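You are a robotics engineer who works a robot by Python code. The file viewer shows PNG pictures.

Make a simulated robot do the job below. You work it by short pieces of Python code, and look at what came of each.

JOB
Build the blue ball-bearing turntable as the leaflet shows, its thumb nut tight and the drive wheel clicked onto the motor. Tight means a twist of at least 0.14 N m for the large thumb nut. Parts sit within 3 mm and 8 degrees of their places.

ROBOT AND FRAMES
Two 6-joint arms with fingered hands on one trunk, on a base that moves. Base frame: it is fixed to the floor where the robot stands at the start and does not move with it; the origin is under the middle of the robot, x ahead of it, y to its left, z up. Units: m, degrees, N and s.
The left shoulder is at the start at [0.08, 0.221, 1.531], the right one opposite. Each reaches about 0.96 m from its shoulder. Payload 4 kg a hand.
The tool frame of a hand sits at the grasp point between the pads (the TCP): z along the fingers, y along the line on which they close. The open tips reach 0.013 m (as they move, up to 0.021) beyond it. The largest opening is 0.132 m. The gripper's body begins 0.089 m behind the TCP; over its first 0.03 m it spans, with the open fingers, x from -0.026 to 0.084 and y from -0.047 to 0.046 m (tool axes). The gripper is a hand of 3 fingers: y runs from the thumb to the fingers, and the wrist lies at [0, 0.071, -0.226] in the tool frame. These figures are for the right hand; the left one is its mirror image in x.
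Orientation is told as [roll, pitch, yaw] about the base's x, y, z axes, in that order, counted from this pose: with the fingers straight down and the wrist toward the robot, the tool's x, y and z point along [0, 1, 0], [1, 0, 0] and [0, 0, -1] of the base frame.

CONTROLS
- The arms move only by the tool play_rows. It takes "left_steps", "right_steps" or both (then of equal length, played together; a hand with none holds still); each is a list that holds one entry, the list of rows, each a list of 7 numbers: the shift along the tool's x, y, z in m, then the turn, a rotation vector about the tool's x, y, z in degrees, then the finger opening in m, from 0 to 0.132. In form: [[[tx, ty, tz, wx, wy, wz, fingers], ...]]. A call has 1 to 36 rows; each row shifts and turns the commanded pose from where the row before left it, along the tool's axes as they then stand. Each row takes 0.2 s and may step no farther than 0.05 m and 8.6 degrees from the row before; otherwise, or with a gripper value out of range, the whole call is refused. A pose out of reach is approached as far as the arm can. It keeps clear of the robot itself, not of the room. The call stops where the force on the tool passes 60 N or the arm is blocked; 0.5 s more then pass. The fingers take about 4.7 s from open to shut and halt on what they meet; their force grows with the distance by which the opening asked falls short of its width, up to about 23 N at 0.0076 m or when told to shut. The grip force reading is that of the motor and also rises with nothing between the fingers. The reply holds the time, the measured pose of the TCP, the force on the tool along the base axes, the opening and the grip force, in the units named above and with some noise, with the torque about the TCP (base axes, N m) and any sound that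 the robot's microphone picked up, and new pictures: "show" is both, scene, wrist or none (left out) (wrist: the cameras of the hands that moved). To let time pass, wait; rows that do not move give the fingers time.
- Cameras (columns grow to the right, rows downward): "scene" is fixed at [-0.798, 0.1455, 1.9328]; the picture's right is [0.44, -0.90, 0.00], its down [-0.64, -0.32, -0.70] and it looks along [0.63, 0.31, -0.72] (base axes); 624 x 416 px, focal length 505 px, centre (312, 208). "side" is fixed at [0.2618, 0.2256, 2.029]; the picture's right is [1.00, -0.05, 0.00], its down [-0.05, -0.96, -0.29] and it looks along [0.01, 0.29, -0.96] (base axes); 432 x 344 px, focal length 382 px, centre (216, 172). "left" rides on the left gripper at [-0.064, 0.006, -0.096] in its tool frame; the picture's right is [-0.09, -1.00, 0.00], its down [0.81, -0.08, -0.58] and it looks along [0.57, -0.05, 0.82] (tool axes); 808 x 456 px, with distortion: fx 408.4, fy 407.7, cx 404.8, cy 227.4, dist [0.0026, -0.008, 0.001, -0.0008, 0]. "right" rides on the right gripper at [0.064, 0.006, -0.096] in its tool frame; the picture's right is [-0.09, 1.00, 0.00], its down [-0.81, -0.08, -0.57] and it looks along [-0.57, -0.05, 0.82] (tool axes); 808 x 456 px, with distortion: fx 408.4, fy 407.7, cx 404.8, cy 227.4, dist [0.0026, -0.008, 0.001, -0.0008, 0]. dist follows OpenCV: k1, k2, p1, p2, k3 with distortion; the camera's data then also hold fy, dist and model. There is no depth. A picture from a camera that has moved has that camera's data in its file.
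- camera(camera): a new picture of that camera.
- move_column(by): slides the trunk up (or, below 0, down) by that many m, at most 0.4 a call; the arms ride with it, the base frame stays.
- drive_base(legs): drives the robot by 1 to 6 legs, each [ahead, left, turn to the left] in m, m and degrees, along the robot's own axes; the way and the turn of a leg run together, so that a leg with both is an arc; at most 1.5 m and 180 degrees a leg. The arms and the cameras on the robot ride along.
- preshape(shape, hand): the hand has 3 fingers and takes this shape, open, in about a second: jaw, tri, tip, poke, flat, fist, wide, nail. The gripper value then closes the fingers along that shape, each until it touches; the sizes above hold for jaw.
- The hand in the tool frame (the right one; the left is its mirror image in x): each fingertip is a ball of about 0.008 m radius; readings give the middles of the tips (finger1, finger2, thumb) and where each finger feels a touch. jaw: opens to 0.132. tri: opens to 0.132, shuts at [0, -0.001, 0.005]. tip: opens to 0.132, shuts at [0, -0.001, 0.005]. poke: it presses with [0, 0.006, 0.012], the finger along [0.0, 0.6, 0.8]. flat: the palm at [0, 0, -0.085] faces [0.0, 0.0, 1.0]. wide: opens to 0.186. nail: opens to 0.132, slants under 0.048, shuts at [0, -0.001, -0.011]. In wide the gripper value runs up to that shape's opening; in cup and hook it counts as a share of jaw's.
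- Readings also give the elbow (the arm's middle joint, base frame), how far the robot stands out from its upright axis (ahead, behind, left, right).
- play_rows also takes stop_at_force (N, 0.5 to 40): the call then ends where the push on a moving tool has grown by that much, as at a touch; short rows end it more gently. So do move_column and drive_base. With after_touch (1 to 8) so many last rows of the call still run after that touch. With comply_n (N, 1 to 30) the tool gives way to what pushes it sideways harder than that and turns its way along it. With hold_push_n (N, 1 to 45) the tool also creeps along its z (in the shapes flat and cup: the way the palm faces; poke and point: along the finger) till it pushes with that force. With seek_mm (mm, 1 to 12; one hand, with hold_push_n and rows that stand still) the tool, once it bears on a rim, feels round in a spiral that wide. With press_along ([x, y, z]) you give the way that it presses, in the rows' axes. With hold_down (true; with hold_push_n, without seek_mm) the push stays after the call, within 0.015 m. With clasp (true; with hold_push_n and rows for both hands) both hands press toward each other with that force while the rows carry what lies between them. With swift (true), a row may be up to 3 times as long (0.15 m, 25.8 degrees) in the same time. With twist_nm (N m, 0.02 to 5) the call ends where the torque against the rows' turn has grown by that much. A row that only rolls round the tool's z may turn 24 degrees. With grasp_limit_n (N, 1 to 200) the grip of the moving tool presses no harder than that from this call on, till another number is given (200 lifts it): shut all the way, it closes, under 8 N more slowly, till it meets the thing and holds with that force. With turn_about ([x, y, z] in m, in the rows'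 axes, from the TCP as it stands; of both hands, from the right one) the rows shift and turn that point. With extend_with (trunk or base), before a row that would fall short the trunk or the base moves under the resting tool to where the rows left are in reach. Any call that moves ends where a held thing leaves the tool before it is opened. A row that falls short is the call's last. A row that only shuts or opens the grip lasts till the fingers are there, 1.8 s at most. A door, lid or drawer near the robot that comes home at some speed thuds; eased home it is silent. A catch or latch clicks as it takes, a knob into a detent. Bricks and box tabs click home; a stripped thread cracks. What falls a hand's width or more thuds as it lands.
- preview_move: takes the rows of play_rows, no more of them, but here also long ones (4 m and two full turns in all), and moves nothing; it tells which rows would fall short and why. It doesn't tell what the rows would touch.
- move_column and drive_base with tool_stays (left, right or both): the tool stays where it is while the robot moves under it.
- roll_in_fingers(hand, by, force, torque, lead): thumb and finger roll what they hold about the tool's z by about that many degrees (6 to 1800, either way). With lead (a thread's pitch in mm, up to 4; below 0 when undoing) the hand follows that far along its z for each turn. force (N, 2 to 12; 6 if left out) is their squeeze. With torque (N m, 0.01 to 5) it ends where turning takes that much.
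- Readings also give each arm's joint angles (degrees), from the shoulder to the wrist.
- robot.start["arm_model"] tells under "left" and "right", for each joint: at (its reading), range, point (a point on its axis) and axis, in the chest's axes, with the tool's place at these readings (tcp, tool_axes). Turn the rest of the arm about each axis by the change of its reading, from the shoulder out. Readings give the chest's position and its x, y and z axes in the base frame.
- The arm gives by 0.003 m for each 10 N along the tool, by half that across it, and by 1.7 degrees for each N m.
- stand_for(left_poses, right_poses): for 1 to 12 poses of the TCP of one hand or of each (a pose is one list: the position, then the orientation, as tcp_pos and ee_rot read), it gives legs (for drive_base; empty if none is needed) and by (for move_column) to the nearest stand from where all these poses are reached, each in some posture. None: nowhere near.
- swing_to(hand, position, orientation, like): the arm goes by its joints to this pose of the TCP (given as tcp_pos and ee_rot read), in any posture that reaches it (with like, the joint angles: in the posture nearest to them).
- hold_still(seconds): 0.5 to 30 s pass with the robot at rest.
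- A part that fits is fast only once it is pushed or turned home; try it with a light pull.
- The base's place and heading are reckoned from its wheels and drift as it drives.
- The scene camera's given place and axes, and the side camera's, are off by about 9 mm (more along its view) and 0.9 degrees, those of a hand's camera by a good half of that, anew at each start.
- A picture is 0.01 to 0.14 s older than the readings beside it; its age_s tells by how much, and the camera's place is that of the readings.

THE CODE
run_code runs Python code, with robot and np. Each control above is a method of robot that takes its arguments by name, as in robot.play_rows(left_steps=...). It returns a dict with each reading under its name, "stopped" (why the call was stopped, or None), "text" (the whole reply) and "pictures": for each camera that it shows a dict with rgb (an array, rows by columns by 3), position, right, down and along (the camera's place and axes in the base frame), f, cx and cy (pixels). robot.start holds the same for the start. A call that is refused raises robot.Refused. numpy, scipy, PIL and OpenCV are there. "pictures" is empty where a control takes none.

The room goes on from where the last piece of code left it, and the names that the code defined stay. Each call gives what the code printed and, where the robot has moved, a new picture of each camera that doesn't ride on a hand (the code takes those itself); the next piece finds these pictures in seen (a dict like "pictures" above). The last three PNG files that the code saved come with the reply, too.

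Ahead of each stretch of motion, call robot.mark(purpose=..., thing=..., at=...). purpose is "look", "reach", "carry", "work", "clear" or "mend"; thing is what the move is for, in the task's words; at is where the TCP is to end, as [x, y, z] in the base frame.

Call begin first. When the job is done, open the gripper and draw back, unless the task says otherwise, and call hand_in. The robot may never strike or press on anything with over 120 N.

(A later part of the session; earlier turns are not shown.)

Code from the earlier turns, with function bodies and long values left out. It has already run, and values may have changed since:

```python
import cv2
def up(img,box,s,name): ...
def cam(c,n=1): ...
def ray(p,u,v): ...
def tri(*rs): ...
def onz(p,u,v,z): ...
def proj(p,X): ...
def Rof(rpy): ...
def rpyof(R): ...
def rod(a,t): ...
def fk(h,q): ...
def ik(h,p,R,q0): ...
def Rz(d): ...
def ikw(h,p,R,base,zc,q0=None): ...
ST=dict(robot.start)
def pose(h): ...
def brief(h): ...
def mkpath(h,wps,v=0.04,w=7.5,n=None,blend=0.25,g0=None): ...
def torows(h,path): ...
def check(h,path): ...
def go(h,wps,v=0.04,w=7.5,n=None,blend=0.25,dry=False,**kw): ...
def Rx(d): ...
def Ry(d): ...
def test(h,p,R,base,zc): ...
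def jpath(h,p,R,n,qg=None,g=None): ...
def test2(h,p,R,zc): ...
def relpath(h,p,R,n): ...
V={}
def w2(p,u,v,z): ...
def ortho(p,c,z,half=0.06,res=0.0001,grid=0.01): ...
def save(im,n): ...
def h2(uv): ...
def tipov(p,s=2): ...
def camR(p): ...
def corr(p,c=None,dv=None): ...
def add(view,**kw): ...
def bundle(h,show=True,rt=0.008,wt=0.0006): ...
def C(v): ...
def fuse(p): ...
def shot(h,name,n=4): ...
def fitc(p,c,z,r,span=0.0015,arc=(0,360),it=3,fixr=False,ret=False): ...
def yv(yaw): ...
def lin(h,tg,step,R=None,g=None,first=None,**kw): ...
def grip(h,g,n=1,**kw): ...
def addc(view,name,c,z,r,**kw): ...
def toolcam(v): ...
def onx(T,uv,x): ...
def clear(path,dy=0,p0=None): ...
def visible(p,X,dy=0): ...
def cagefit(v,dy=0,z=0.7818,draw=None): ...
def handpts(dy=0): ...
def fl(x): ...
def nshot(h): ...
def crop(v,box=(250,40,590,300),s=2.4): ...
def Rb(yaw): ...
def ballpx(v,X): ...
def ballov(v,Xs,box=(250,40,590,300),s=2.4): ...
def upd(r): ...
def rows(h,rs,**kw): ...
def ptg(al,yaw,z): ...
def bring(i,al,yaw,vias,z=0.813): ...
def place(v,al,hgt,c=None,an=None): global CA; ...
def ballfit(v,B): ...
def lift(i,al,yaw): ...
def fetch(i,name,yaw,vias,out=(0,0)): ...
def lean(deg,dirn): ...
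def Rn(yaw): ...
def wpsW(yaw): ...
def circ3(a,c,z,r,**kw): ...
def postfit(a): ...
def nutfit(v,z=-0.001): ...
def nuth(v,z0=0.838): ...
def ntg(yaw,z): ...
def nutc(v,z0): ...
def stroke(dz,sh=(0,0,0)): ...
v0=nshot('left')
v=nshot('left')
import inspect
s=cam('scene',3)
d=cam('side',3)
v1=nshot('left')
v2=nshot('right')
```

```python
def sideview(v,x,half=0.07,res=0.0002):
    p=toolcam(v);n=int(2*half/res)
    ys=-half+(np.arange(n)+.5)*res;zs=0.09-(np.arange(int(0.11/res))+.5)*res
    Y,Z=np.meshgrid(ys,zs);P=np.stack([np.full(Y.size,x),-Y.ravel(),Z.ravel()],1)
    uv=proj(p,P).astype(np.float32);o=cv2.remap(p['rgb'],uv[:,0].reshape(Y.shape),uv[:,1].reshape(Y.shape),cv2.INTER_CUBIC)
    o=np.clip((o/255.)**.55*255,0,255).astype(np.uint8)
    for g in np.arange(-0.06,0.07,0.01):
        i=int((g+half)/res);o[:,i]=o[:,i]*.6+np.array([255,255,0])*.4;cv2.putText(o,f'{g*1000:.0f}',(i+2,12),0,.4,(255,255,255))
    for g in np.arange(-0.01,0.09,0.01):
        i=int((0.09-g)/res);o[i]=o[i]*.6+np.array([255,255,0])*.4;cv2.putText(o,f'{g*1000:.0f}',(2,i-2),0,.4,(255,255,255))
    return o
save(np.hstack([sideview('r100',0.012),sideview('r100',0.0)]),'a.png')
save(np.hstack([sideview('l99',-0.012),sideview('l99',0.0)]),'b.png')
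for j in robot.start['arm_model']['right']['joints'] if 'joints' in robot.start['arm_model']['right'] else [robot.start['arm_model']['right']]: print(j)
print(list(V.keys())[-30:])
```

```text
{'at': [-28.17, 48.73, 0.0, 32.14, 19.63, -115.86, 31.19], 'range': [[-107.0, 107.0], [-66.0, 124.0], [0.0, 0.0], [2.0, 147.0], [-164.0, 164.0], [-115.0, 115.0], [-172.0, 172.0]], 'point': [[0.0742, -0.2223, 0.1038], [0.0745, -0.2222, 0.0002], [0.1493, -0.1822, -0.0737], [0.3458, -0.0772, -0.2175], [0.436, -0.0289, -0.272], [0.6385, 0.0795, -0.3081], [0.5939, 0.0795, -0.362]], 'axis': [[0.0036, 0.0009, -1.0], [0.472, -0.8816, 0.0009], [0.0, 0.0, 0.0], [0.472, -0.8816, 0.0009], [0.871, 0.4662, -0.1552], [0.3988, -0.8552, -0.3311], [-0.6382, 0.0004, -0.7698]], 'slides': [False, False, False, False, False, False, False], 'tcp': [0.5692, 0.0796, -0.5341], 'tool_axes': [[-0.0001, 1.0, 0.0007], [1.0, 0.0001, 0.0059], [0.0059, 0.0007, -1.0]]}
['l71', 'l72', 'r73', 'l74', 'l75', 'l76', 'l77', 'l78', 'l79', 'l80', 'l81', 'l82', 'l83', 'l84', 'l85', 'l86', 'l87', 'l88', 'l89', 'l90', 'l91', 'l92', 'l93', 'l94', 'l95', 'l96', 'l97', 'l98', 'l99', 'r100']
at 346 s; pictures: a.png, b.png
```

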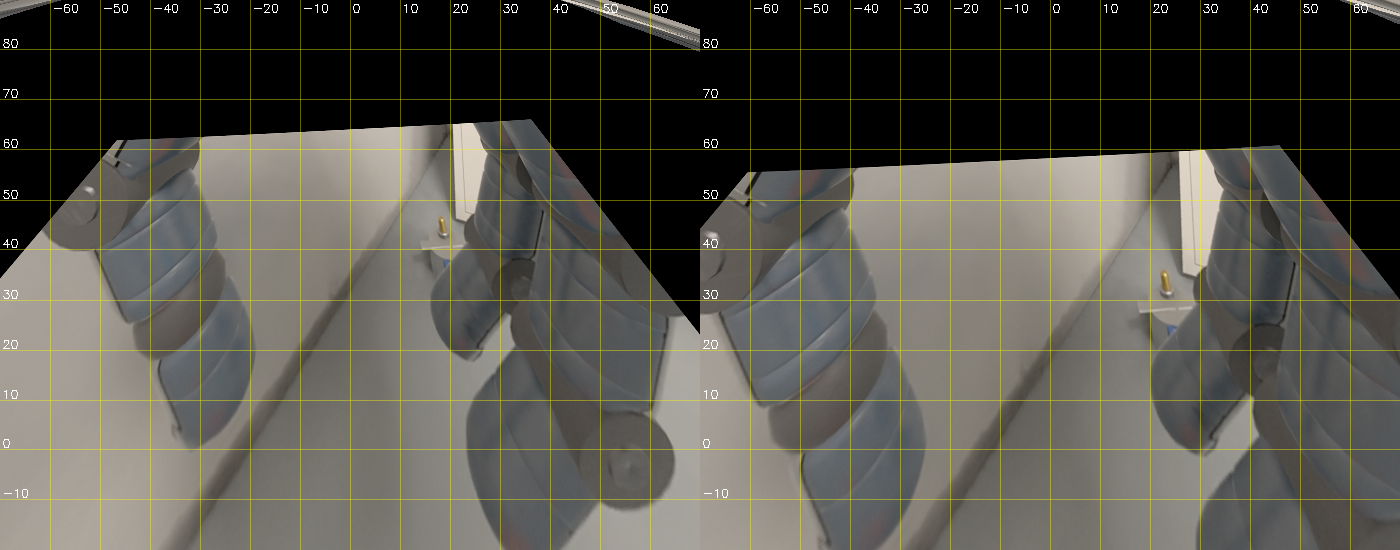

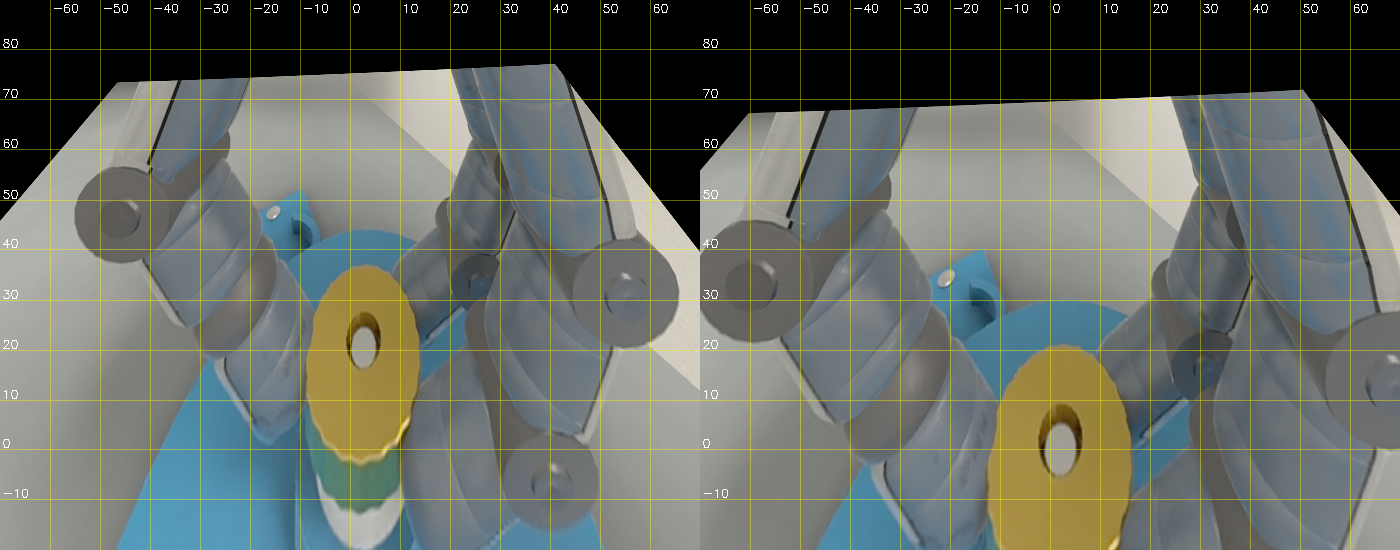

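```python
for k,p in V.items():
    if k[0]=='r' and 'tcp' in p: print(k,np.round(p['tcp'][0],3),np.round(rpyof(p['tcp'][1])),np.round(p['tips'][0],4) if 'tips' in p else None)
Rp=lean(8,178)@Rof([0,0,151.5]);Rs=Rz(121.5)@Rp
for bx in (0.197,0.25,0.28,0.31,0.34,0.38):
    b=(bx,0.1905+(bx-0.197)*0.05,92.7)
    o=[]
    for h,p,R,q0 in (('right',(0.738,0.721,0.785),Rp,None),('right',(0.458,0.523,0.789),Rs,[-10,-20,0,120,0,-60,-165]),('left',(0.45,0.5175,0.805),Rof([0,0,-72]),None),('left',(0.45,0.5175,0.805),Rof([0,0,78]),None),('left',(-0.30,0.453,0.776),Rof([0,0,30]),None)):
        q,e,m=ikw(h,p,R,b,1.394,q0);o.append(f'{np.round(q).astype(int)} {e:.3f}')
    print(bx,*o,sep='\n   ')
```

```text
r0 [0.539 0.602 0.959] [ -22.   -0. -178.] [0.0112 0.0735 0.0046]
r1 [0.686 0.524 0.844] [  -0.   -0. -165.] [0.0114 0.0385 0.0049]
r2 [0.693 0.529 0.792] [   0.    0. -165.] [0.0117 0.0294 0.0059]
r3 [0.695 0.53  0.781] [   0.   -0. -165.] [0.0117 0.0294 0.0059]
r4 [0.694 0.531 0.78 ] [   0.   -0. -165.] [0.0119 0.0223 0.0057]
r5 [0.465 0.528 0.875] [  0.   0. 179.] [0.0119 0.0223 0.0057]
r6 [0.378 0.515 0.867] [ -0.   0. 179.] [0.0119 0.0223 0.0057]
r7 [0.378 0.516 0.812] [ -0.  -0. 179.] [0.0119 0.0223 0.0057]
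r8 [0.379 0.515 0.794] [ -0.  -0. 179.] [0.0113 0.0211 0.0043]
r9 [0.382 0.522 0.867] [  -0.    0. -165.] [0.012  0.0712 0.0062]
r10 [0.428 0.666 0.822] [  -0.   -0. -135.] [0.0125 0.0232 0.0052]
r11 [0.432 0.669 0.788] [   0.   -0. -135.] [0.0128 0.0194 0.0057]
r12 [0.432 0.67  0.787] [   0.   -0. -135.] [0.0111 0.0115 0.0047]
r13 [0.347 0.512 0.814] [  -0.    0. -110.] [0.0122 0.0098 0.0062]
r14 [0.346 0.514 0.798] [  -0.    0. -110.] [0.0122 0.0098 0.0062]
r15 [0.345 0.515 0.796] [  -0.    0. -110.] [0.0117 0.0164 0.0055]
r16 [0.392 0.667 0.804] [   0.   -0. -128.] [0.0124 0.0185 0.0042]
r17 [0.393 0.665 0.788] [  -0.    0. -128.] [0.0124 0.0185 0.0042]
r18 [0.393 0.666 0.788] [  -0.    0. -128.] [0.0125 0.0111 0.0048]
r19 [0.393 0.666 0.787] [  -0.    0. -128.] [0.0121 0.0078 0.006 ]
r20 [0.393 0.653 0.825] [  -0.    0. -127.] [0.0117 0.0063 0.006 ]
r21 [0.394 0.664 0.799] [  -0.   -3. -128.] [0.0117 0.0183 0.0046]
r22 [0.391 0.668 0.788] [  -0.   -3. -128.] [0.0117 0.0183 0.0046]
r23 [0.392 0.667 0.787] [  -0.   -3. -128.] [0.0126 0.0097 0.0053]
r24 [0.393 0.668 0.792] [  -0.   -3. -128.] [0.0126 0.0097 0.0053]
r25 [0.409 0.516 0.815] [  0.   0. -95.] [0.0126 0.0097 0.0053]
r26 [0.407 0.519 0.803] [  0.   0. -95.] [0.0126 0.0097 0.0053]
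r27 [0.408 0.519 0.803] [  0.   0. -95.] [0.0118 0.0146 0.0061]
r28 [0.43  0.708 0.802] [   0.   -3. -130.] [0.0113 0.0189 0.0056]
r29 [0.431 0.709 0.789] [  -0.   -3. -130.] [0.0113 0.0189 0.0056]
r30 [0.43  0.709 0.787] [  -0.   -3. -130.] [0.0113 0.011  0.0054]
r31 [0.43  0.711 0.793] [  -0.   -3. -130.] [0.0113 0.011  0.0054]
r32 [0.396 0.487 0.812] [  -0.   -0. -124.] [0.0113 0.011  0.0054]
r33 [0.396 0.489 0.798] [  -0.   -0. -124.] [0.0113 0.011  0.0054]
r34 [0.396 0.488 0.797] [  -0.   -0. -124.] [0.0124 0.0148 0.0054]
r35 [0.389 0.706 0.802] [   0.   -2. -178.] [0.0125 0.018  0.0055]
r36 [0.392 0.706 0.79 ] [   0.   -2. -178.] [0.0125 0.018  0.0055]
r37 [0.39  0.705 0.788] [   0.   -2. -178.] [0.0114 0.0114 0.0059]
r38 [0.391 0.704 0.793] [   0.   -2. -178.] [0.0114 0.0114 0.0059]
r39 [0.391 0.705 0.793] [   0.   -2. -178.] [0.0114 0.0114 0.0059]
r40 [0.394 0.544 0.809] [ -0.  -0. 140.] [0.0114 0.0114 0.0059]
r41 [0.393 0.54  0.798] [ -0.  -0. 140.] [0.0114 0.0114 0.0059]
r42 [0.393 0.54  0.798] [ -0.  -0. 140.] [0.012  0.0152 0.0059]
r43 [0.351 0.704 0.803] [   0.   -3. -168.] [0.0123 0.0189 0.0057]
r44 [0.351 0.703 0.788] [   0.   -2. -168.] [0.0123 0.0189 0.0057]
r45 [0.35  0.704 0.788] [  -0.   -2. -168.] [0.0125 0.0119 0.0044]
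r46 [0.351 0.703 0.792] [   0.   -2. -168.] [0.0125 0.0119 0.0044]
r47 [0.361 0.54  0.812] [   0.   -0. -169.] [0.0125 0.0119 0.0044]
r48 [0.363 0.541 0.8  ] [  -0.   -0. -169.] [0.0125 0.0119 0.0044]
r49 [0.363 0.542 0.799] [   0.   -0. -169.] [0.0123 0.0147 0.0051]
r50 [0.351 0.663 0.803] [  -0.   -2. -169.] [0.0117 0.018  0.0046]
r51 [0.354 0.663 0.789] [   0.   -3. -169.] [0.0117 0.018  0.0046]
r52 [0.353 0.662 0.787] [  -0.   -3. -169.] [0.0116 0.0094 0.0048]
r53 [0.354 0.661 0.791] [  -0.   -3. -169.] [0.0128 0.0078 0.0039]
r54 [0.334 0.592 0.82 ] [   0.   -1. -171.] [0.0123 0.0048 0.0061]
r55 [0.334 0.592 0.82 ] [   0.   -1. -171.] [0.0123 0.0048 0.0061]
r56 [0.298 0.577 0.79 ] [   0.   -2. -172.] [0.0121 0.019  0.0064]
r57 [0.299 0.576 0.777] [  -0.   -2. -172.] [0.0121 0.019  0.0064]
r58 [0.299 0.577 0.775] [  -0.   -2. -172.] [0.0121 0.0112 0.0053]
r59 [0.299 0.576 0.781] [  -0.   -3. -172.] [0.0121 0.0112 0.0053]
r60 [0.364 0.486 0.813] [  0.  -0. 177.] [0.0121 0.0112 0.0053]
r61 [0.366 0.484 0.798] [  0.  -0. 177.] [0.0121 0.0112 0.0053]
r62 [0.366 0.484 0.798] [  0.  -0. 177.] [0.0115 0.0138 0.006 ]
r63 [0.183 0.503 0.834] [  -0.    0. -155.] [0.0125 0.0307 0.0055]
r64 [0.182 0.505 0.784] [   0.    0. -155.] [0.0123 0.0292 0.0057]
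r65 [0.181 0.507 0.782] [   0.    0. -155.] [0.0115 0.0217 0.0047]
r66 [0.378 0.516 0.865] [   0.   -0. -160.] [0.0122 0.0196 0.0053]
r67 [0.378 0.515 0.847] [   0.   -0. -160.] [0.0122 0.0196 0.0053]
r68 [0.379 0.516 0.832] [   0.   -0. -160.] [0.0122 0.0196 0.0053]
r69 [0.378 0.515 0.813] [   0.   -0. -160.] [0.0122 0.0196 0.0053]
r70 [0.379 0.514 0.812] [   0.   -0. -160.] [0.0122 0.0229 0.0039]
r73 [0.638 0.64  0.86 ] [ -8.   1. 150.] [0.0119 0.0327 0.0045]
r100 [0.72  0.582 0.861] [ -8.   6. 148.] [0.0119 0.0327 0.0045]
0.197
   [ 29  24   0  61 -48 -86 -82] 0.000
   [  27  -35    0  121   31  -48 -220] 0.000
   [-72  25   0  65 -40 -88 -92] 0.000
   [ -60   37    0   44   29 -110   48] 0.000
   [  41  -11    0  105  -39  -84 -102] 0.000
0.25
   [ 24  20   0  68 -47 -91 -80] 0.000
   [   7  -38    0  122   13  -39 -193] 0.000
   [-70  16   0  78 -40 -90 -96] 0.000
   [ -57   27    0   62   29 -117   49] 0.000
   [  47   -6    0   99  -38  -80 -108] 0.000
0.28
   [ 20  17   0  71 -47 -94 -79] 0.000
   [  -5  -38    0  122   -2  -37 -173] 0.000
   [-69  11   0  84 -40 -91 -98] 0.000
   [ -55   22    0   69   29 -120   48] 0.000
   [  50   -2    0   96  -37  -78 -110] 0.000
0.31
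   [ 17  16   0  73 -47 -97 -77] 0.000
   [ -17  -37    0  122  -15  -40 -154] 0.000
   [ -68    7    0   90  -39  -91 -100] 0.000
   [ -53   18    0   75   29 -123   48] 0.000
   [  53    1    0   92  -37  -76 -112] 0.000
0.34
   [  14   14    0   75  -46 -100  -75] 0.000
   [ -28  -35    0  121  -25  -44 -139] 0.000
   [ -66    3    0   95  -39  -91 -101] 0.000
   [ -51   14    0   81   28 -126   46] 0.000
   [  56    5    0   87  -36  -74 -114] 0.000
0.38
   [   9   13    0   77  -46 -104  -72] 0.000
   [ -40  -32    0  119  -33  -52 -127] 0.000
   [ -64   -3    0  101  -39  -89 -104] 0.000
   [ -47    9    0   87   27 -128   43] 0.000
   [  59   10    0   81  -36  -71 -116] 0.000
at 346 s; pictures: none, as the robot has not moved
```

```python
save(np.hstack([sideview('r5',0.012),sideview('r67',0.012)]),'a.png')
a=corr(V['r73']);uv=proj(a,np.array([[0.734,0.7232,0.778]]))[0].astype(int);print(uv)
save(crop('r73',(max(0,uv[0]-90),max(0,uv[1]-70),uv[0]+90,uv[1]+70),6),'b.png')
save(np.vstack([V['r73']['rgb'],V['r100']['rgb']]),'c.png')
```

```text
[356 277]
at 346 s; pictures: a.png, b.png, c.png
```

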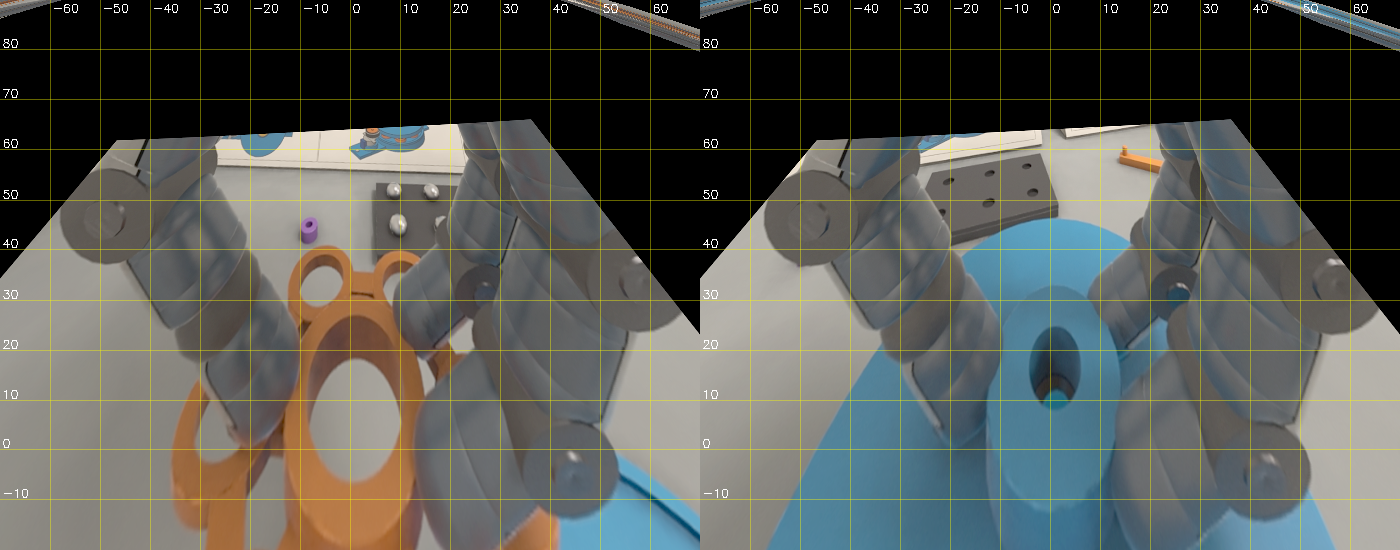

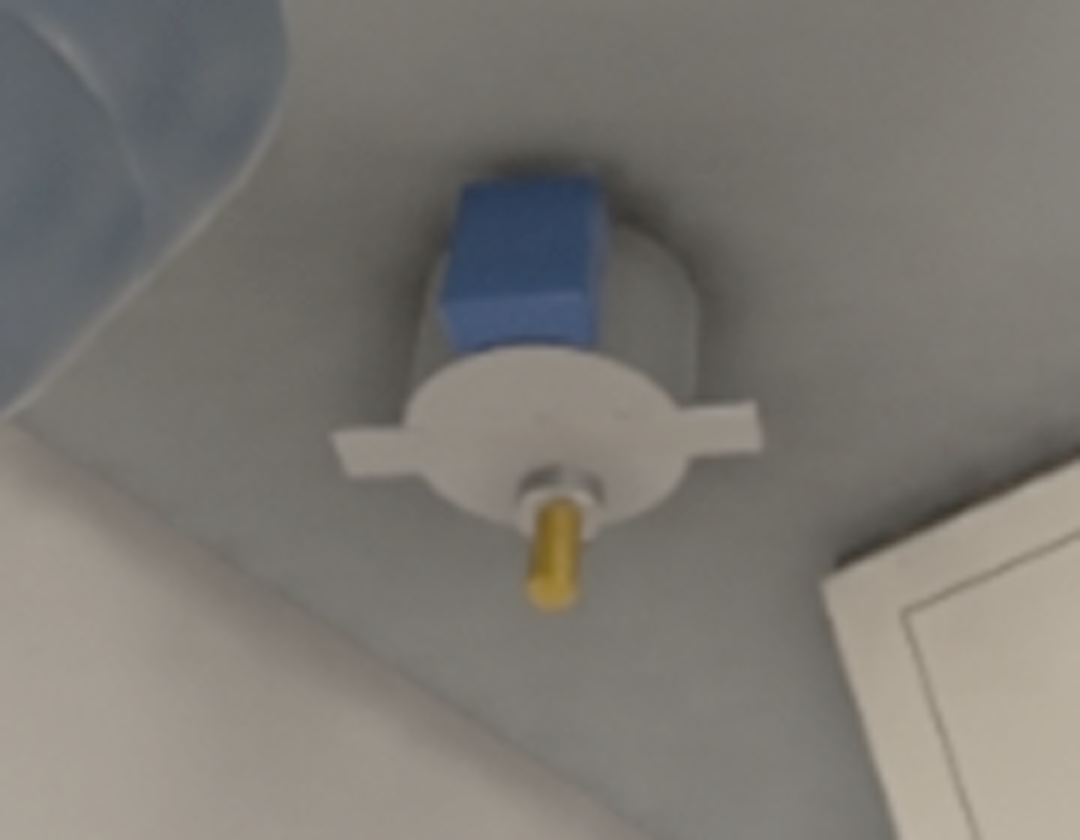

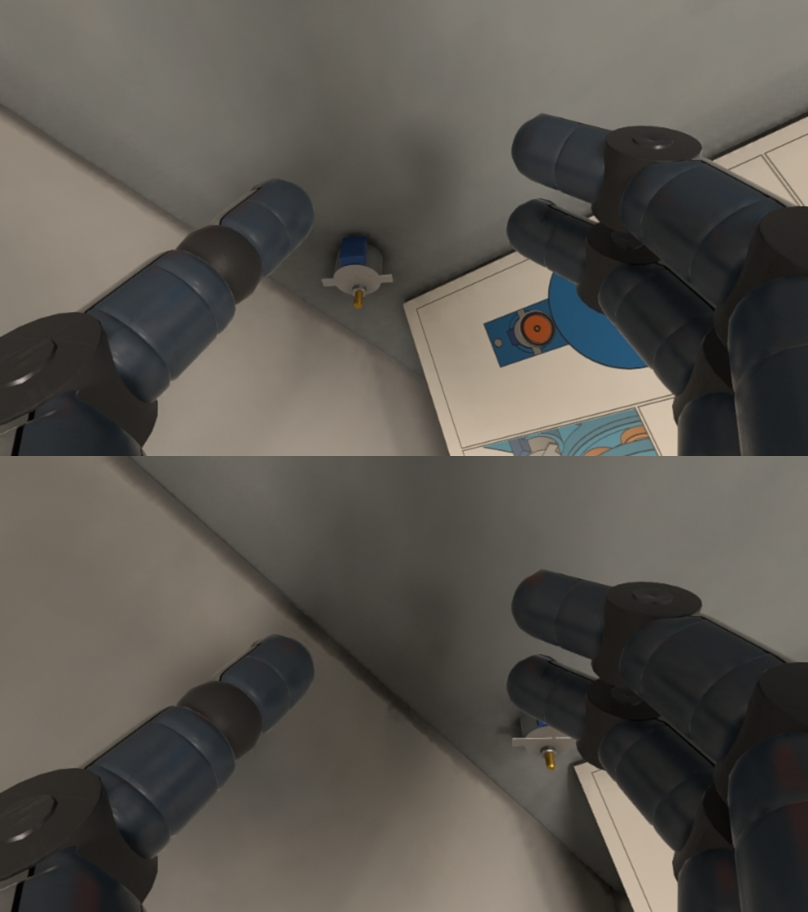

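```python
s=cam('scene',3)
print('leg foot',w2(s,792,520,0.0))
for uv in ((800,582),(745,600),(715,690),(705,750),(990,660),(870,592)): print(uv,w2(s,*uv,0.2).round(3),w2(s,*uv,0.25).round(3))
for v,pts in (('r73',((0,103),(150,203),(400,365))),('r100',((138,2),(300,155),(560,392)))):
    a=corr(V[v]);print(v,[onz(a,u,w,0.762).round(4) for u,w in pts])
save(cv2.resize(s['rgb'][200:416,330:624],None,fx=4,fy=4,interpolation=cv2.INTER_CUBIC),'a.png')
print('wheel',w2(s,584,742,0.772),w2(s,628,697,0.772),w2(s,571,677,0.772), 'post',w2(s,743,353,0.836))
save(cv2.resize(s['rgb'][330:400,250:340],None,fx=10,fy=10,interpolation=cv2.INTER_CUBIC),'b.png')
```

```text
leg foot [0.7525 0.457  0.    ]
(800, 582) [0.446 0.355 0.2  ] [0.41  0.349 0.25 ]
(745, 600) [0.354 0.441 0.2  ] [0.321 0.432 0.25 ]
(715, 690) [0.141 0.417 0.2  ] [0.114 0.409 0.25 ]
(705, 750) [0.022 0.387 0.2  ] [-0.002  0.38   0.25 ]
(990, 660) [ 0.436 -0.036  0.2  ] [ 0.4   -0.031  0.25 ]
(870, 592) [0.486 0.218 0.2  ] [0.448 0.216 0.25 ]
r73 [array([0.8025, 0.5487, 0.762 ]), array([0.8007, 0.6227, 0.762 ]), array([0.7914, 0.8477, 0.762 ])]
r100 [array([0.804 , 0.4938, 0.762 ]), array([0.8035, 0.5834, 0.762 ]), array([0.7941, 0.889 , 0.762 ])]
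wheel [-0.3046  0.4439  0.772 ] [-0.2267  0.4222  0.772 ] [-0.2338  0.5001  0.772 ] post [0.3706 0.5087 0.836 ]
at 346 s; pictures: a.png, b.png
```

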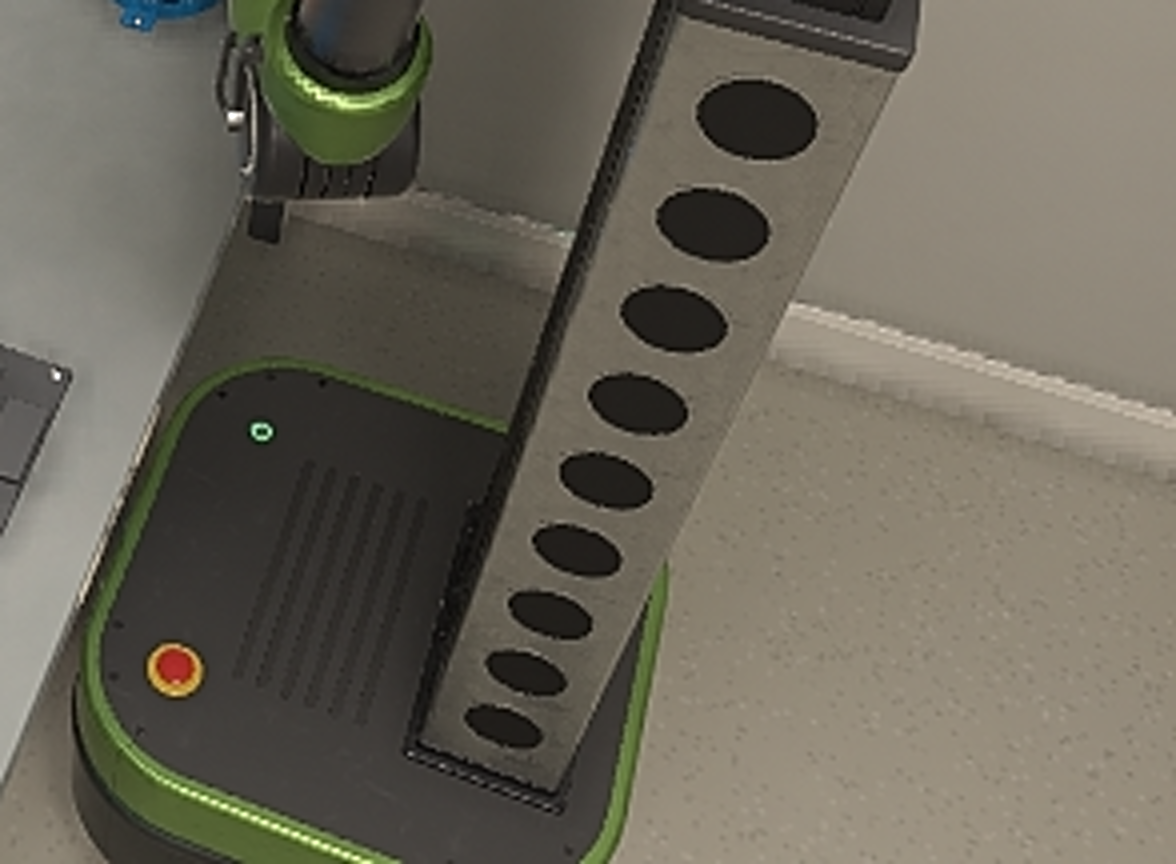

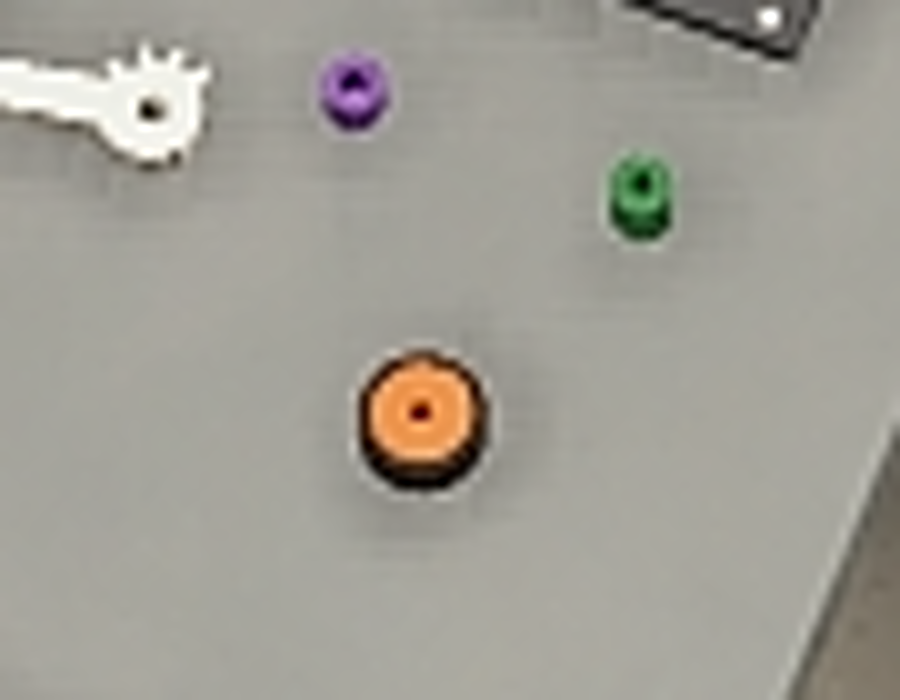

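```python
p,R=pose('left')
WH=np.array([-0.298,0.450])
wps=[(p+[0,0,0.04],R,0.04,0.02),((0.25,0.52,0.885),Rof([0,0,-100]),0.05),((-0.17,0.48,0.875),Rof([0,0,-20]),0.05),((*WH,0.815),Rof([0,0,0]),0.05,0.035)]
go('left',wps,v=0.045,dry=True)
```

```text
left rows 22 min margin 11.7 [ -10.  -30.    0.  135.  -32.  -81. -126.] err 0.0 end [  44.  -16.    0.  115.  -28.  -70. -134.]
dry left hand would fall short: row 17, 18, 19, 20, 21, 22 (row 17: the arm would meet the robot's body; short by 0.02 m and 4.0 degrees; another posture of the arm reaches the last pose; with extend_with the robot looks for a place from which the rows are in reach)
left fingertips at the last pose, as now bent (base frame): [[-0.282, 0.445, 0.809], [-0.282, 0.469, 0.809], [-0.317, 0.457, 0.81]]
at 346 s; pictures: scene, side
```

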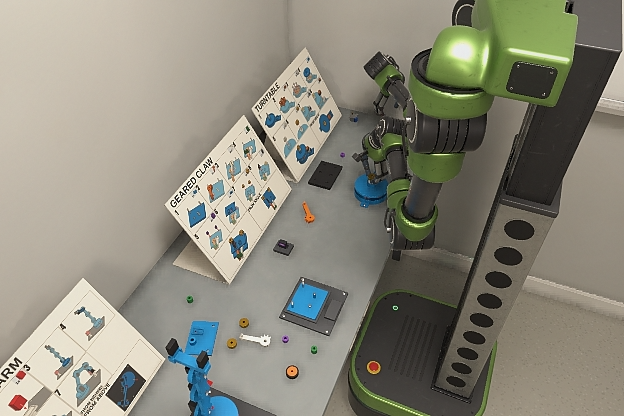

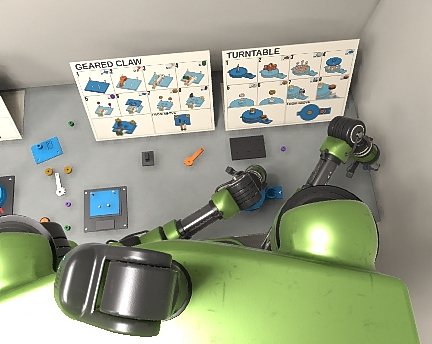

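```python
wps=[(p+[0,0,0.04],R,0.04,0.02),((0.25,0.54,0.88),Rof([0,0,-95]),0.05),((-0.15,0.57,0.865),Rof([0,0,-5]),0.05),((*WH,0.815),Rof([0,0,30]),0.05,0.04)]
go('left',wps,v=0.045,dry=True)
Cp=np.array(ST['chest position']);Ca=np.array(ST['chest axes']).T;q=np.array(ST['left_joint angles'],float)
for P_,R_,g_ in mkpath('left',wps,0.045):
    q,e,m=ik('left',Ca.T@(P_-Cp),Ca.T@R_,q);print(P_.round(3),np.round(q))
```

```text
left rows 24 min margin 21.4 [   5.  -13.    0.  121.  -38.  -94. -113.] err 0.0 end [  41.  -11.    0.  111.  -39.  -89. -107.]
dry every row is in reach
left fingertips at the last pose, as now bent (base frame): [[-0.278, 0.455, 0.809], [-0.291, 0.475, 0.809], [-0.315, 0.448, 0.81]]
[0.379 0.515 0.843] [ -65.    6.    0.   98.  -20.  -69. -149.]
[0.378 0.516 0.859] [ -65.    6.    0.  101.  -19.  -71. -150.]
[0.364 0.518 0.872] [ -64.    5.    0.  104.  -20.  -74. -149.]
[0.333 0.524 0.876] [ -62.    2.    0.  108.  -23.  -77. -145.]
[0.298 0.531 0.878] [ -59.   -1.    0.  112.  -25.  -80. -141.]
[0.263 0.536 0.879] [ -56.   -4.    0.  115.  -28.  -82. -137.]
[0.229 0.541 0.879] [ -53.   -6.    0.  117.  -30.  -84. -133.]
[0.195 0.544 0.878] [ -50.   -9.    0.  120.  -32.  -86. -130.]
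[0.162 0.547 0.877] [ -46.  -11.    0.  121.  -33.  -87. -127.]
[0.128 0.549 0.875] [ -42.  -13.    0.  123.  -34.  -88. -124.]
[0.095 0.552 0.874] [ -37.  -15.    0.  124.  -35.  -89. -122.]
[0.062 0.554 0.873] [ -32.  -16.    0.  125.  -36.  -90. -120.]
[0.029 0.557 0.872] [ -26.  -17.    0.  125.  -36.  -91. -119.]
[-0.005  0.559  0.87 ] [ -20.  -17.    0.  125.  -37.  -91. -117.]
[-0.038  0.562  0.869] [ -13.  -16.    0.  124.  -37.  -92. -117.]
[-0.071  0.564  0.868] [  -7.  -15.    0.  123.  -37.  -93. -116.]
[-0.104  0.563  0.866] [  -1.  -14.    0.  122.  -38.  -93. -115.]
[-0.136  0.557  0.861] [   5.  -13.    0.  121.  -38.  -94. -113.]
[-0.168  0.545  0.856] [  11.  -13.    0.  119.  -38.  -94. -112.]
[-0.199  0.528  0.848] [  18.  -13.    0.  118.  -39.  -93. -110.]
[-0.229  0.506  0.838] [  25.  -13.    0.  117.  -39.  -92. -109.]
[-0.259  0.482  0.828] [  32.  -13.    0.  115.  -39.  -91. -108.]
[-0.285  0.461  0.82 ] [  38.  -12.    0.  112.  -39.  -90. -107.]
[-0.298  0.45   0.815] [  41.  -11.    0.  111.  -39.  -89. -107.]
at 346 s; pictures: scene, side
```

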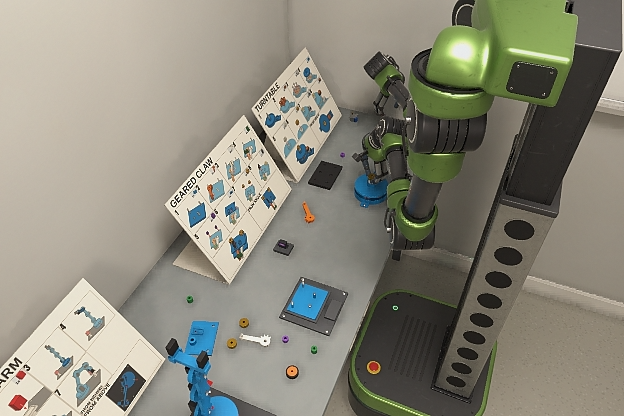

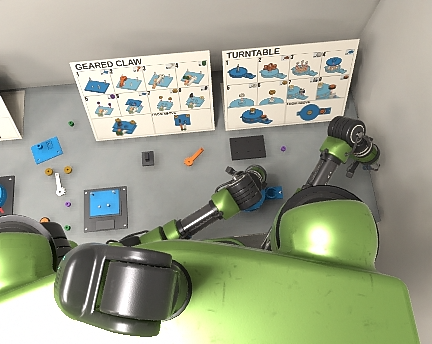

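```python
robot.mark(purpose='clear',thing='large thumb nut',at=[float(x) for x in p])
rows('left',[[0,0,0,0,0,0,0.03]])
robot.mark(purpose='reach',thing='drive wheel',at=[float(WH[0]),float(WH[1]),0.815])
p,R=pose('left');wps[0]=(p+[0,0,0.04],R,0.04,0.02)
go('left',wps,v=0.045)
vl=nshot('left');save(tipov(corr(V[vl]),1.5),'a.png')
s=cam('scene',3);save(cv2.resize(s['rgb'][150:230,330:430],None,fx=8,fy=8,interpolation=cv2.INTER_CUBIC),'b.png')
```

```text
t=346.9 left: p=[0.3793, 0.5152, 0.8336] r=[0.2, -0.2, -122.4] F=[0.2, 0.0, 0.3] T=[0.03, 0.0, -0.01] w=0.0279 g=0.0 stop=None ["left joints allow a turn about the tool's z of: [20.0, -80.0]"]
  tips [[-0.0114, 0.0233, 0.0071], [0.0122, 0.022, 0.0063], [-0.0001, -0.0236, 0.0044]] touch None meanF [1.11, -0.92, -0.12]
left rows 24 min margin 21.3 [   5.  -13.    0.  121.  -38.  -94. -113.] err 0.0 end [  41.  -11.    0.  111.  -39.  -89. -107.]
t=352.7 left: p=[-0.3005, 0.4548, 0.8153] r=[0.2, -0.1, 29.3] F=[1.0, 0.6, -0.3] T=[-0.01, -0.03, 0.03] w=0.0487 g=0.0 stop=None ["left joints allow a turn about the tool's z of: [50.0, -40.0]"]
l101 fused tcp [-0.3001  0.4552  0.815 ] [ 0.2  -0.04 29.3 ] raw diff [0.3 1.2 0.6]
at 353 s; pictures: scene, side, a.png, b.png
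```

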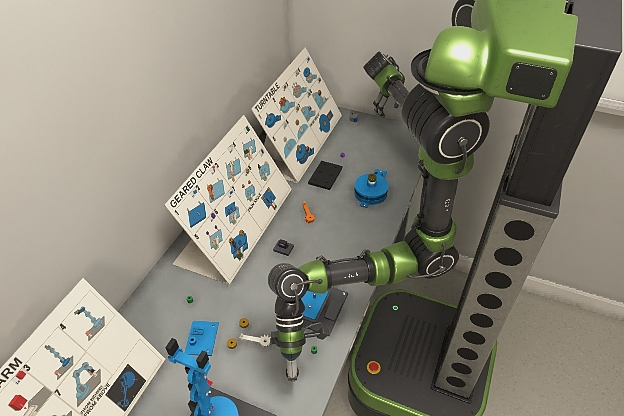

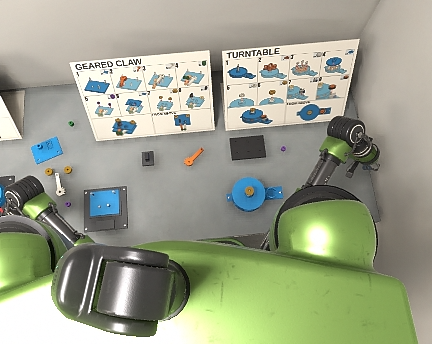

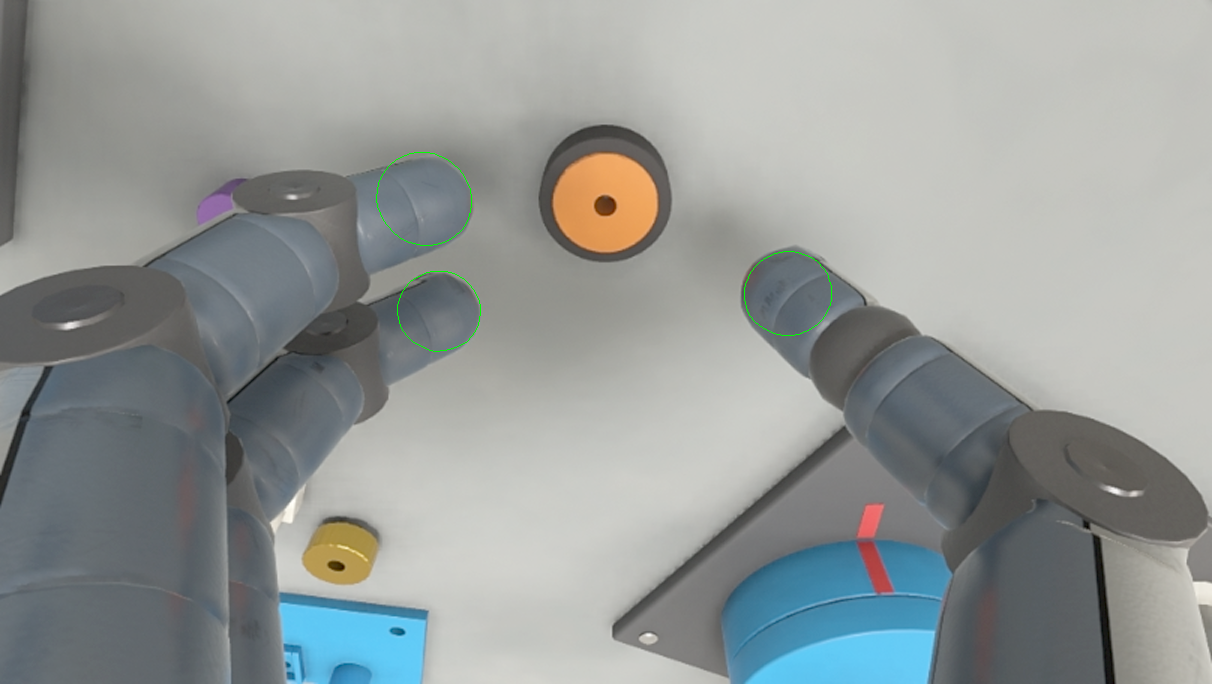

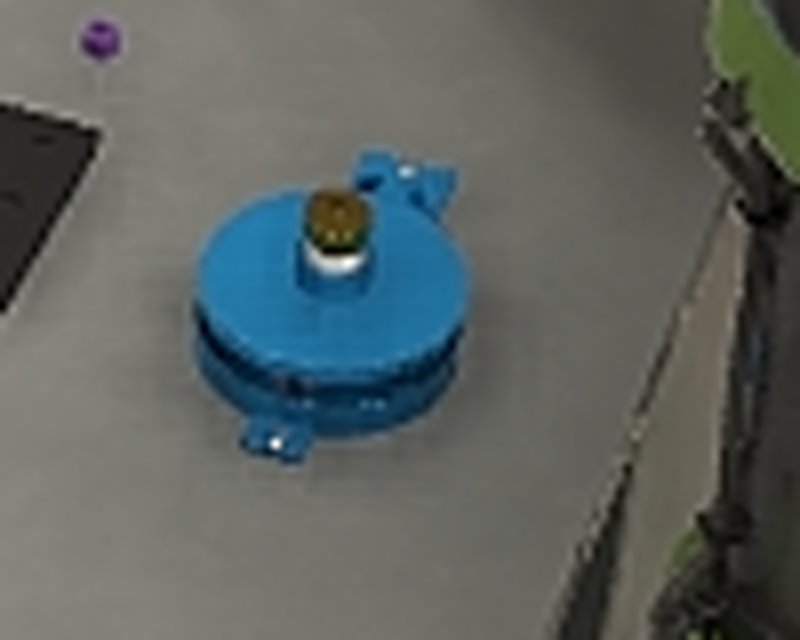

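```python
robot.mark(purpose='reach',thing='motor',at=[0.736,0.722,0.82])
r=upd(robot.drive_base(legs=[[0.0,-0.11,0.0]],tool_stays='both'));print(r['text'])
vl=nshot('left');vr=nshot('right')
save(np.vstack([V[vl]['rgb'],V[vr]['rgb']]),'a.png')
```

```text
time: 355.7
left_tcp_pos: [-0.3016, 0.4554, 0.8149]
left_ee_rot: [0.1, -0.2, 29.8]
left_force: [0.4, -0.6, -0.1]
left_ft_torque: [0.01, 0.0, 0.0]
left_gripper_width: 0.0487
left_grasp_force: 0.1
left_shape: tip
left_fingertips: [[-0.0118, 0.0333, 0.0056], [0.0122, 0.0326, 0.0066], [0.0003, -0.0344, 0.0038]]
left_joint angles: [53.0, 1.0, 0.0, 99.0, -35.4, -81.6, -116.4]
left_elbow: [0.0461, 0.2977, 1.0195]
right_tcp_pos: [0.7179, 0.5823, 0.8616]
right_ee_rot: [-7.8, 6.1, 147.8]
right_force: [0.1, 0.1, 0.4]
right_ft_torque: [0.01, 0.03, 0.01]
right_gripper_width: 0.0495
right_grasp_force: 0.1
right_shape: tip
right_fingertips: [[0.0119, 0.0327, 0.0045], [-0.0115, 0.0331, 0.0045], [-0.0003, -0.0333, 0.0041]]
right_joint angles: [20.6, -7.1, 0.0, 113.3, -48.6, -105.4, -87.1]
right_elbow: [0.5194, 0.2824, 1.0178]
trunk travel left (down, up): [-0.647, 0.193]
robot x, y, heading: [0.3054, 0.2005, 92.8]
stands out: [0.453, 0.29, 0.662, 0.488]
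chest position: [0.3029, 0.2015, 1.3938]
chest axes: [[-0.0467, 0.9989, -0.0013], [-0.9989, -0.0467, -0.0007], [-0.0008, 0.0012, 1.0]]
l102 fused tcp [-0.3021  0.455   0.8155] [ 0.07 -0.22 29.79] raw diff [-0.2 -1.4 -1.3]
r103 fused tcp [0.7182 0.5822 0.862 ] [ -7.82   6.16 147.78] raw diff [-0.2 -0.6 -0.6]
at 356 s; pictures: scene, side, a.png
```

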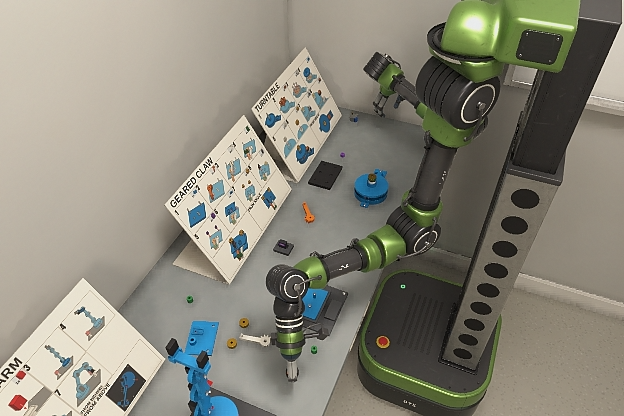

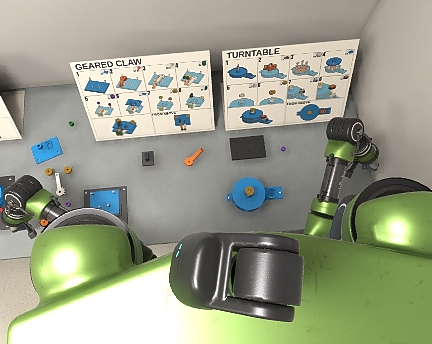

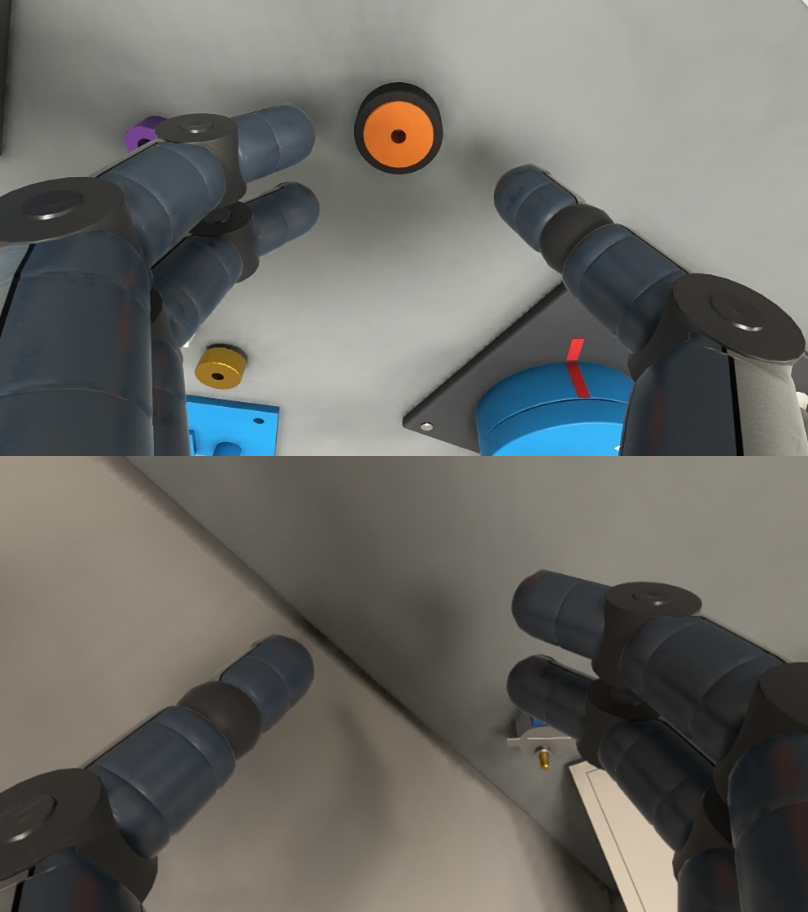

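```python
for v in ('r100','r103'):
    a=corr(V[v]);im=a['rgb'].astype(float);sub=im[285:325,525:570];m=np.clip(sub[...,0]-sub[...,2]-45,0,None)
    yy,xx=np.mgrid[285:325,525:570];u=(m*xx).sum()/m.sum();w=(m*yy).sum()/m.sum();print(v,u,w,onz(a,u,w,0.788).round(4))
for v in ('l101','l102'):
    a=corr(V[v]);c=onz(a,400,136,0.772)
    print(v,fitc(a,c,0.772,0.0128,span=0.001),fitc(a,c,0.772,0.016,arc=(50,190)),fitc(a,c,0.762,0.016,arc=(230,370)),fitc(a,c,0.772,0.0027,span=0.0012))
a=corr(V['r103']);print([onz(a,u,w,0.762).round(4) for u,w in ((128,2),(302,163),(560,400))])
save(np.hstack([ortho(a,(0.75,0.72),0.762,0.07,0.0002),ortho(corr(V['l102']),(-0.30,0.453),0.772,0.035,0.0001)]),'a.png')
```

```text
r100 550.5130917746628 305.4826765405977 [0.7382 0.7319 0.788 ]
r103 544.4510385756677 304.7376006782535 [0.7396 0.7318 0.788 ]
l101 (array([-0.3008,  0.4574]), 0.01265, 0.046) (array([-0.3006,  0.4571]), 0.016, 0.035) (array([-0.3007,  0.4572]), 0.01602, 0.038) (array([-0.3009,  0.4576]), 0.00274, 0.039)
l102 (array([-0.3012,  0.4582]), 0.01273, 0.045) (array([-0.3008,  0.4577]), 0.01621, 0.042) (array([-0.301,  0.458]), 0.01617, 0.042) (array([-0.3012,  0.4583]), 0.00275, 0.044)
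[array([0.8072, 0.4916, 0.762 ]), array([0.8059, 0.5886, 0.762 ]), array([0.7995, 0.9074, 0.762 ])]
at 356 s; pictures: a.png
```

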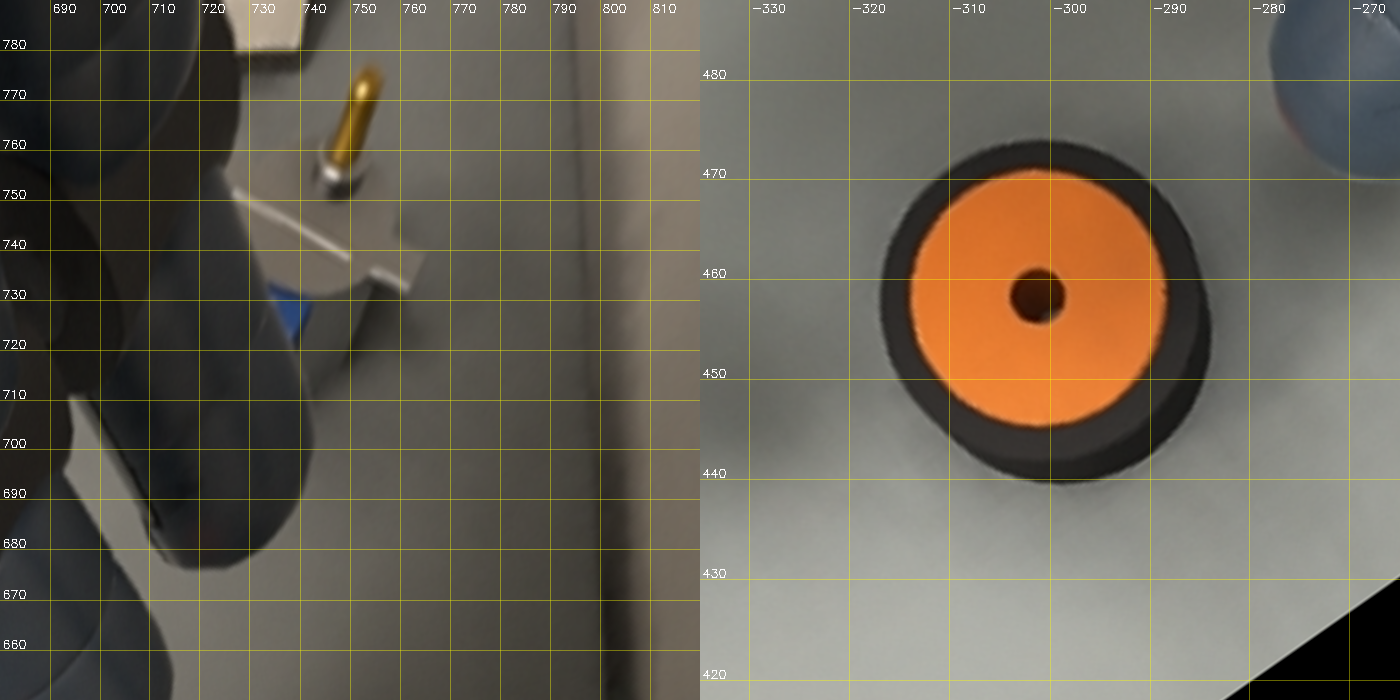

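```python
MO=np.array([0.7355,0.7232]);Rp=lean(5.5,160)@Rof([0,0,151.5])
tg=np.r_[MO,0.7845]-0.003*yv(151.5)-Rp[:,2]*0.028+np.array([-0.002,0,0]);print(tg)
robot.mark(purpose='reach',thing='motor',at=[float(x) for x in tg])
wps=[((0.728,0.69,0.832),Rp,0.046,0.03),(tg,Rp,0.046,0.02)]
go('right',wps,dry=True)
go('right',wps)
vr=nshot('right');a=corr(V[vr]);save(tipov(a,1.5),'a.png');save(ortho(a,MO,0.781,0.035,0.0001),'b.png')
```

```text
[0.7336 0.7227 0.8124]
right rows 8 min margin 9.1 [  20.   -1.    0.  106.  -48. -106.  -87.] err 0.0 end [  18.   18.    0.   75.  -45. -101.  -82.]
dry every row is in reach
right fingertips at the last pose, as now bent (base frame): [[0.7, 0.727, 0.803], [0.712, 0.748, 0.804], [0.764, 0.705, 0.811]]
right rows 8 min margin 9.1 [  20.   -1.    0.  106.  -48. -106.  -87.] err 0.0 end [  18.   18.    0.   75.  -45. -101.  -82.]
t=357.7 right: p=[0.7324, 0.7211, 0.8119] r=[-0.7, 5.4, 151.4] F=[0.3, 0.8, -0.3] T=[0.0, 0.01, 0.03] w=0.0458 g=0.1 stop=None ["right joints allow a turn about the tool's z of: [20.0, -80.0]"]
r104 fused tcp [0.7323 0.7216 0.8117] [ -0.63   5.44 151.32] raw diff [-1.   0.8  0.3]
at 358 s; pictures: scene, side, a.png, b.png
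```

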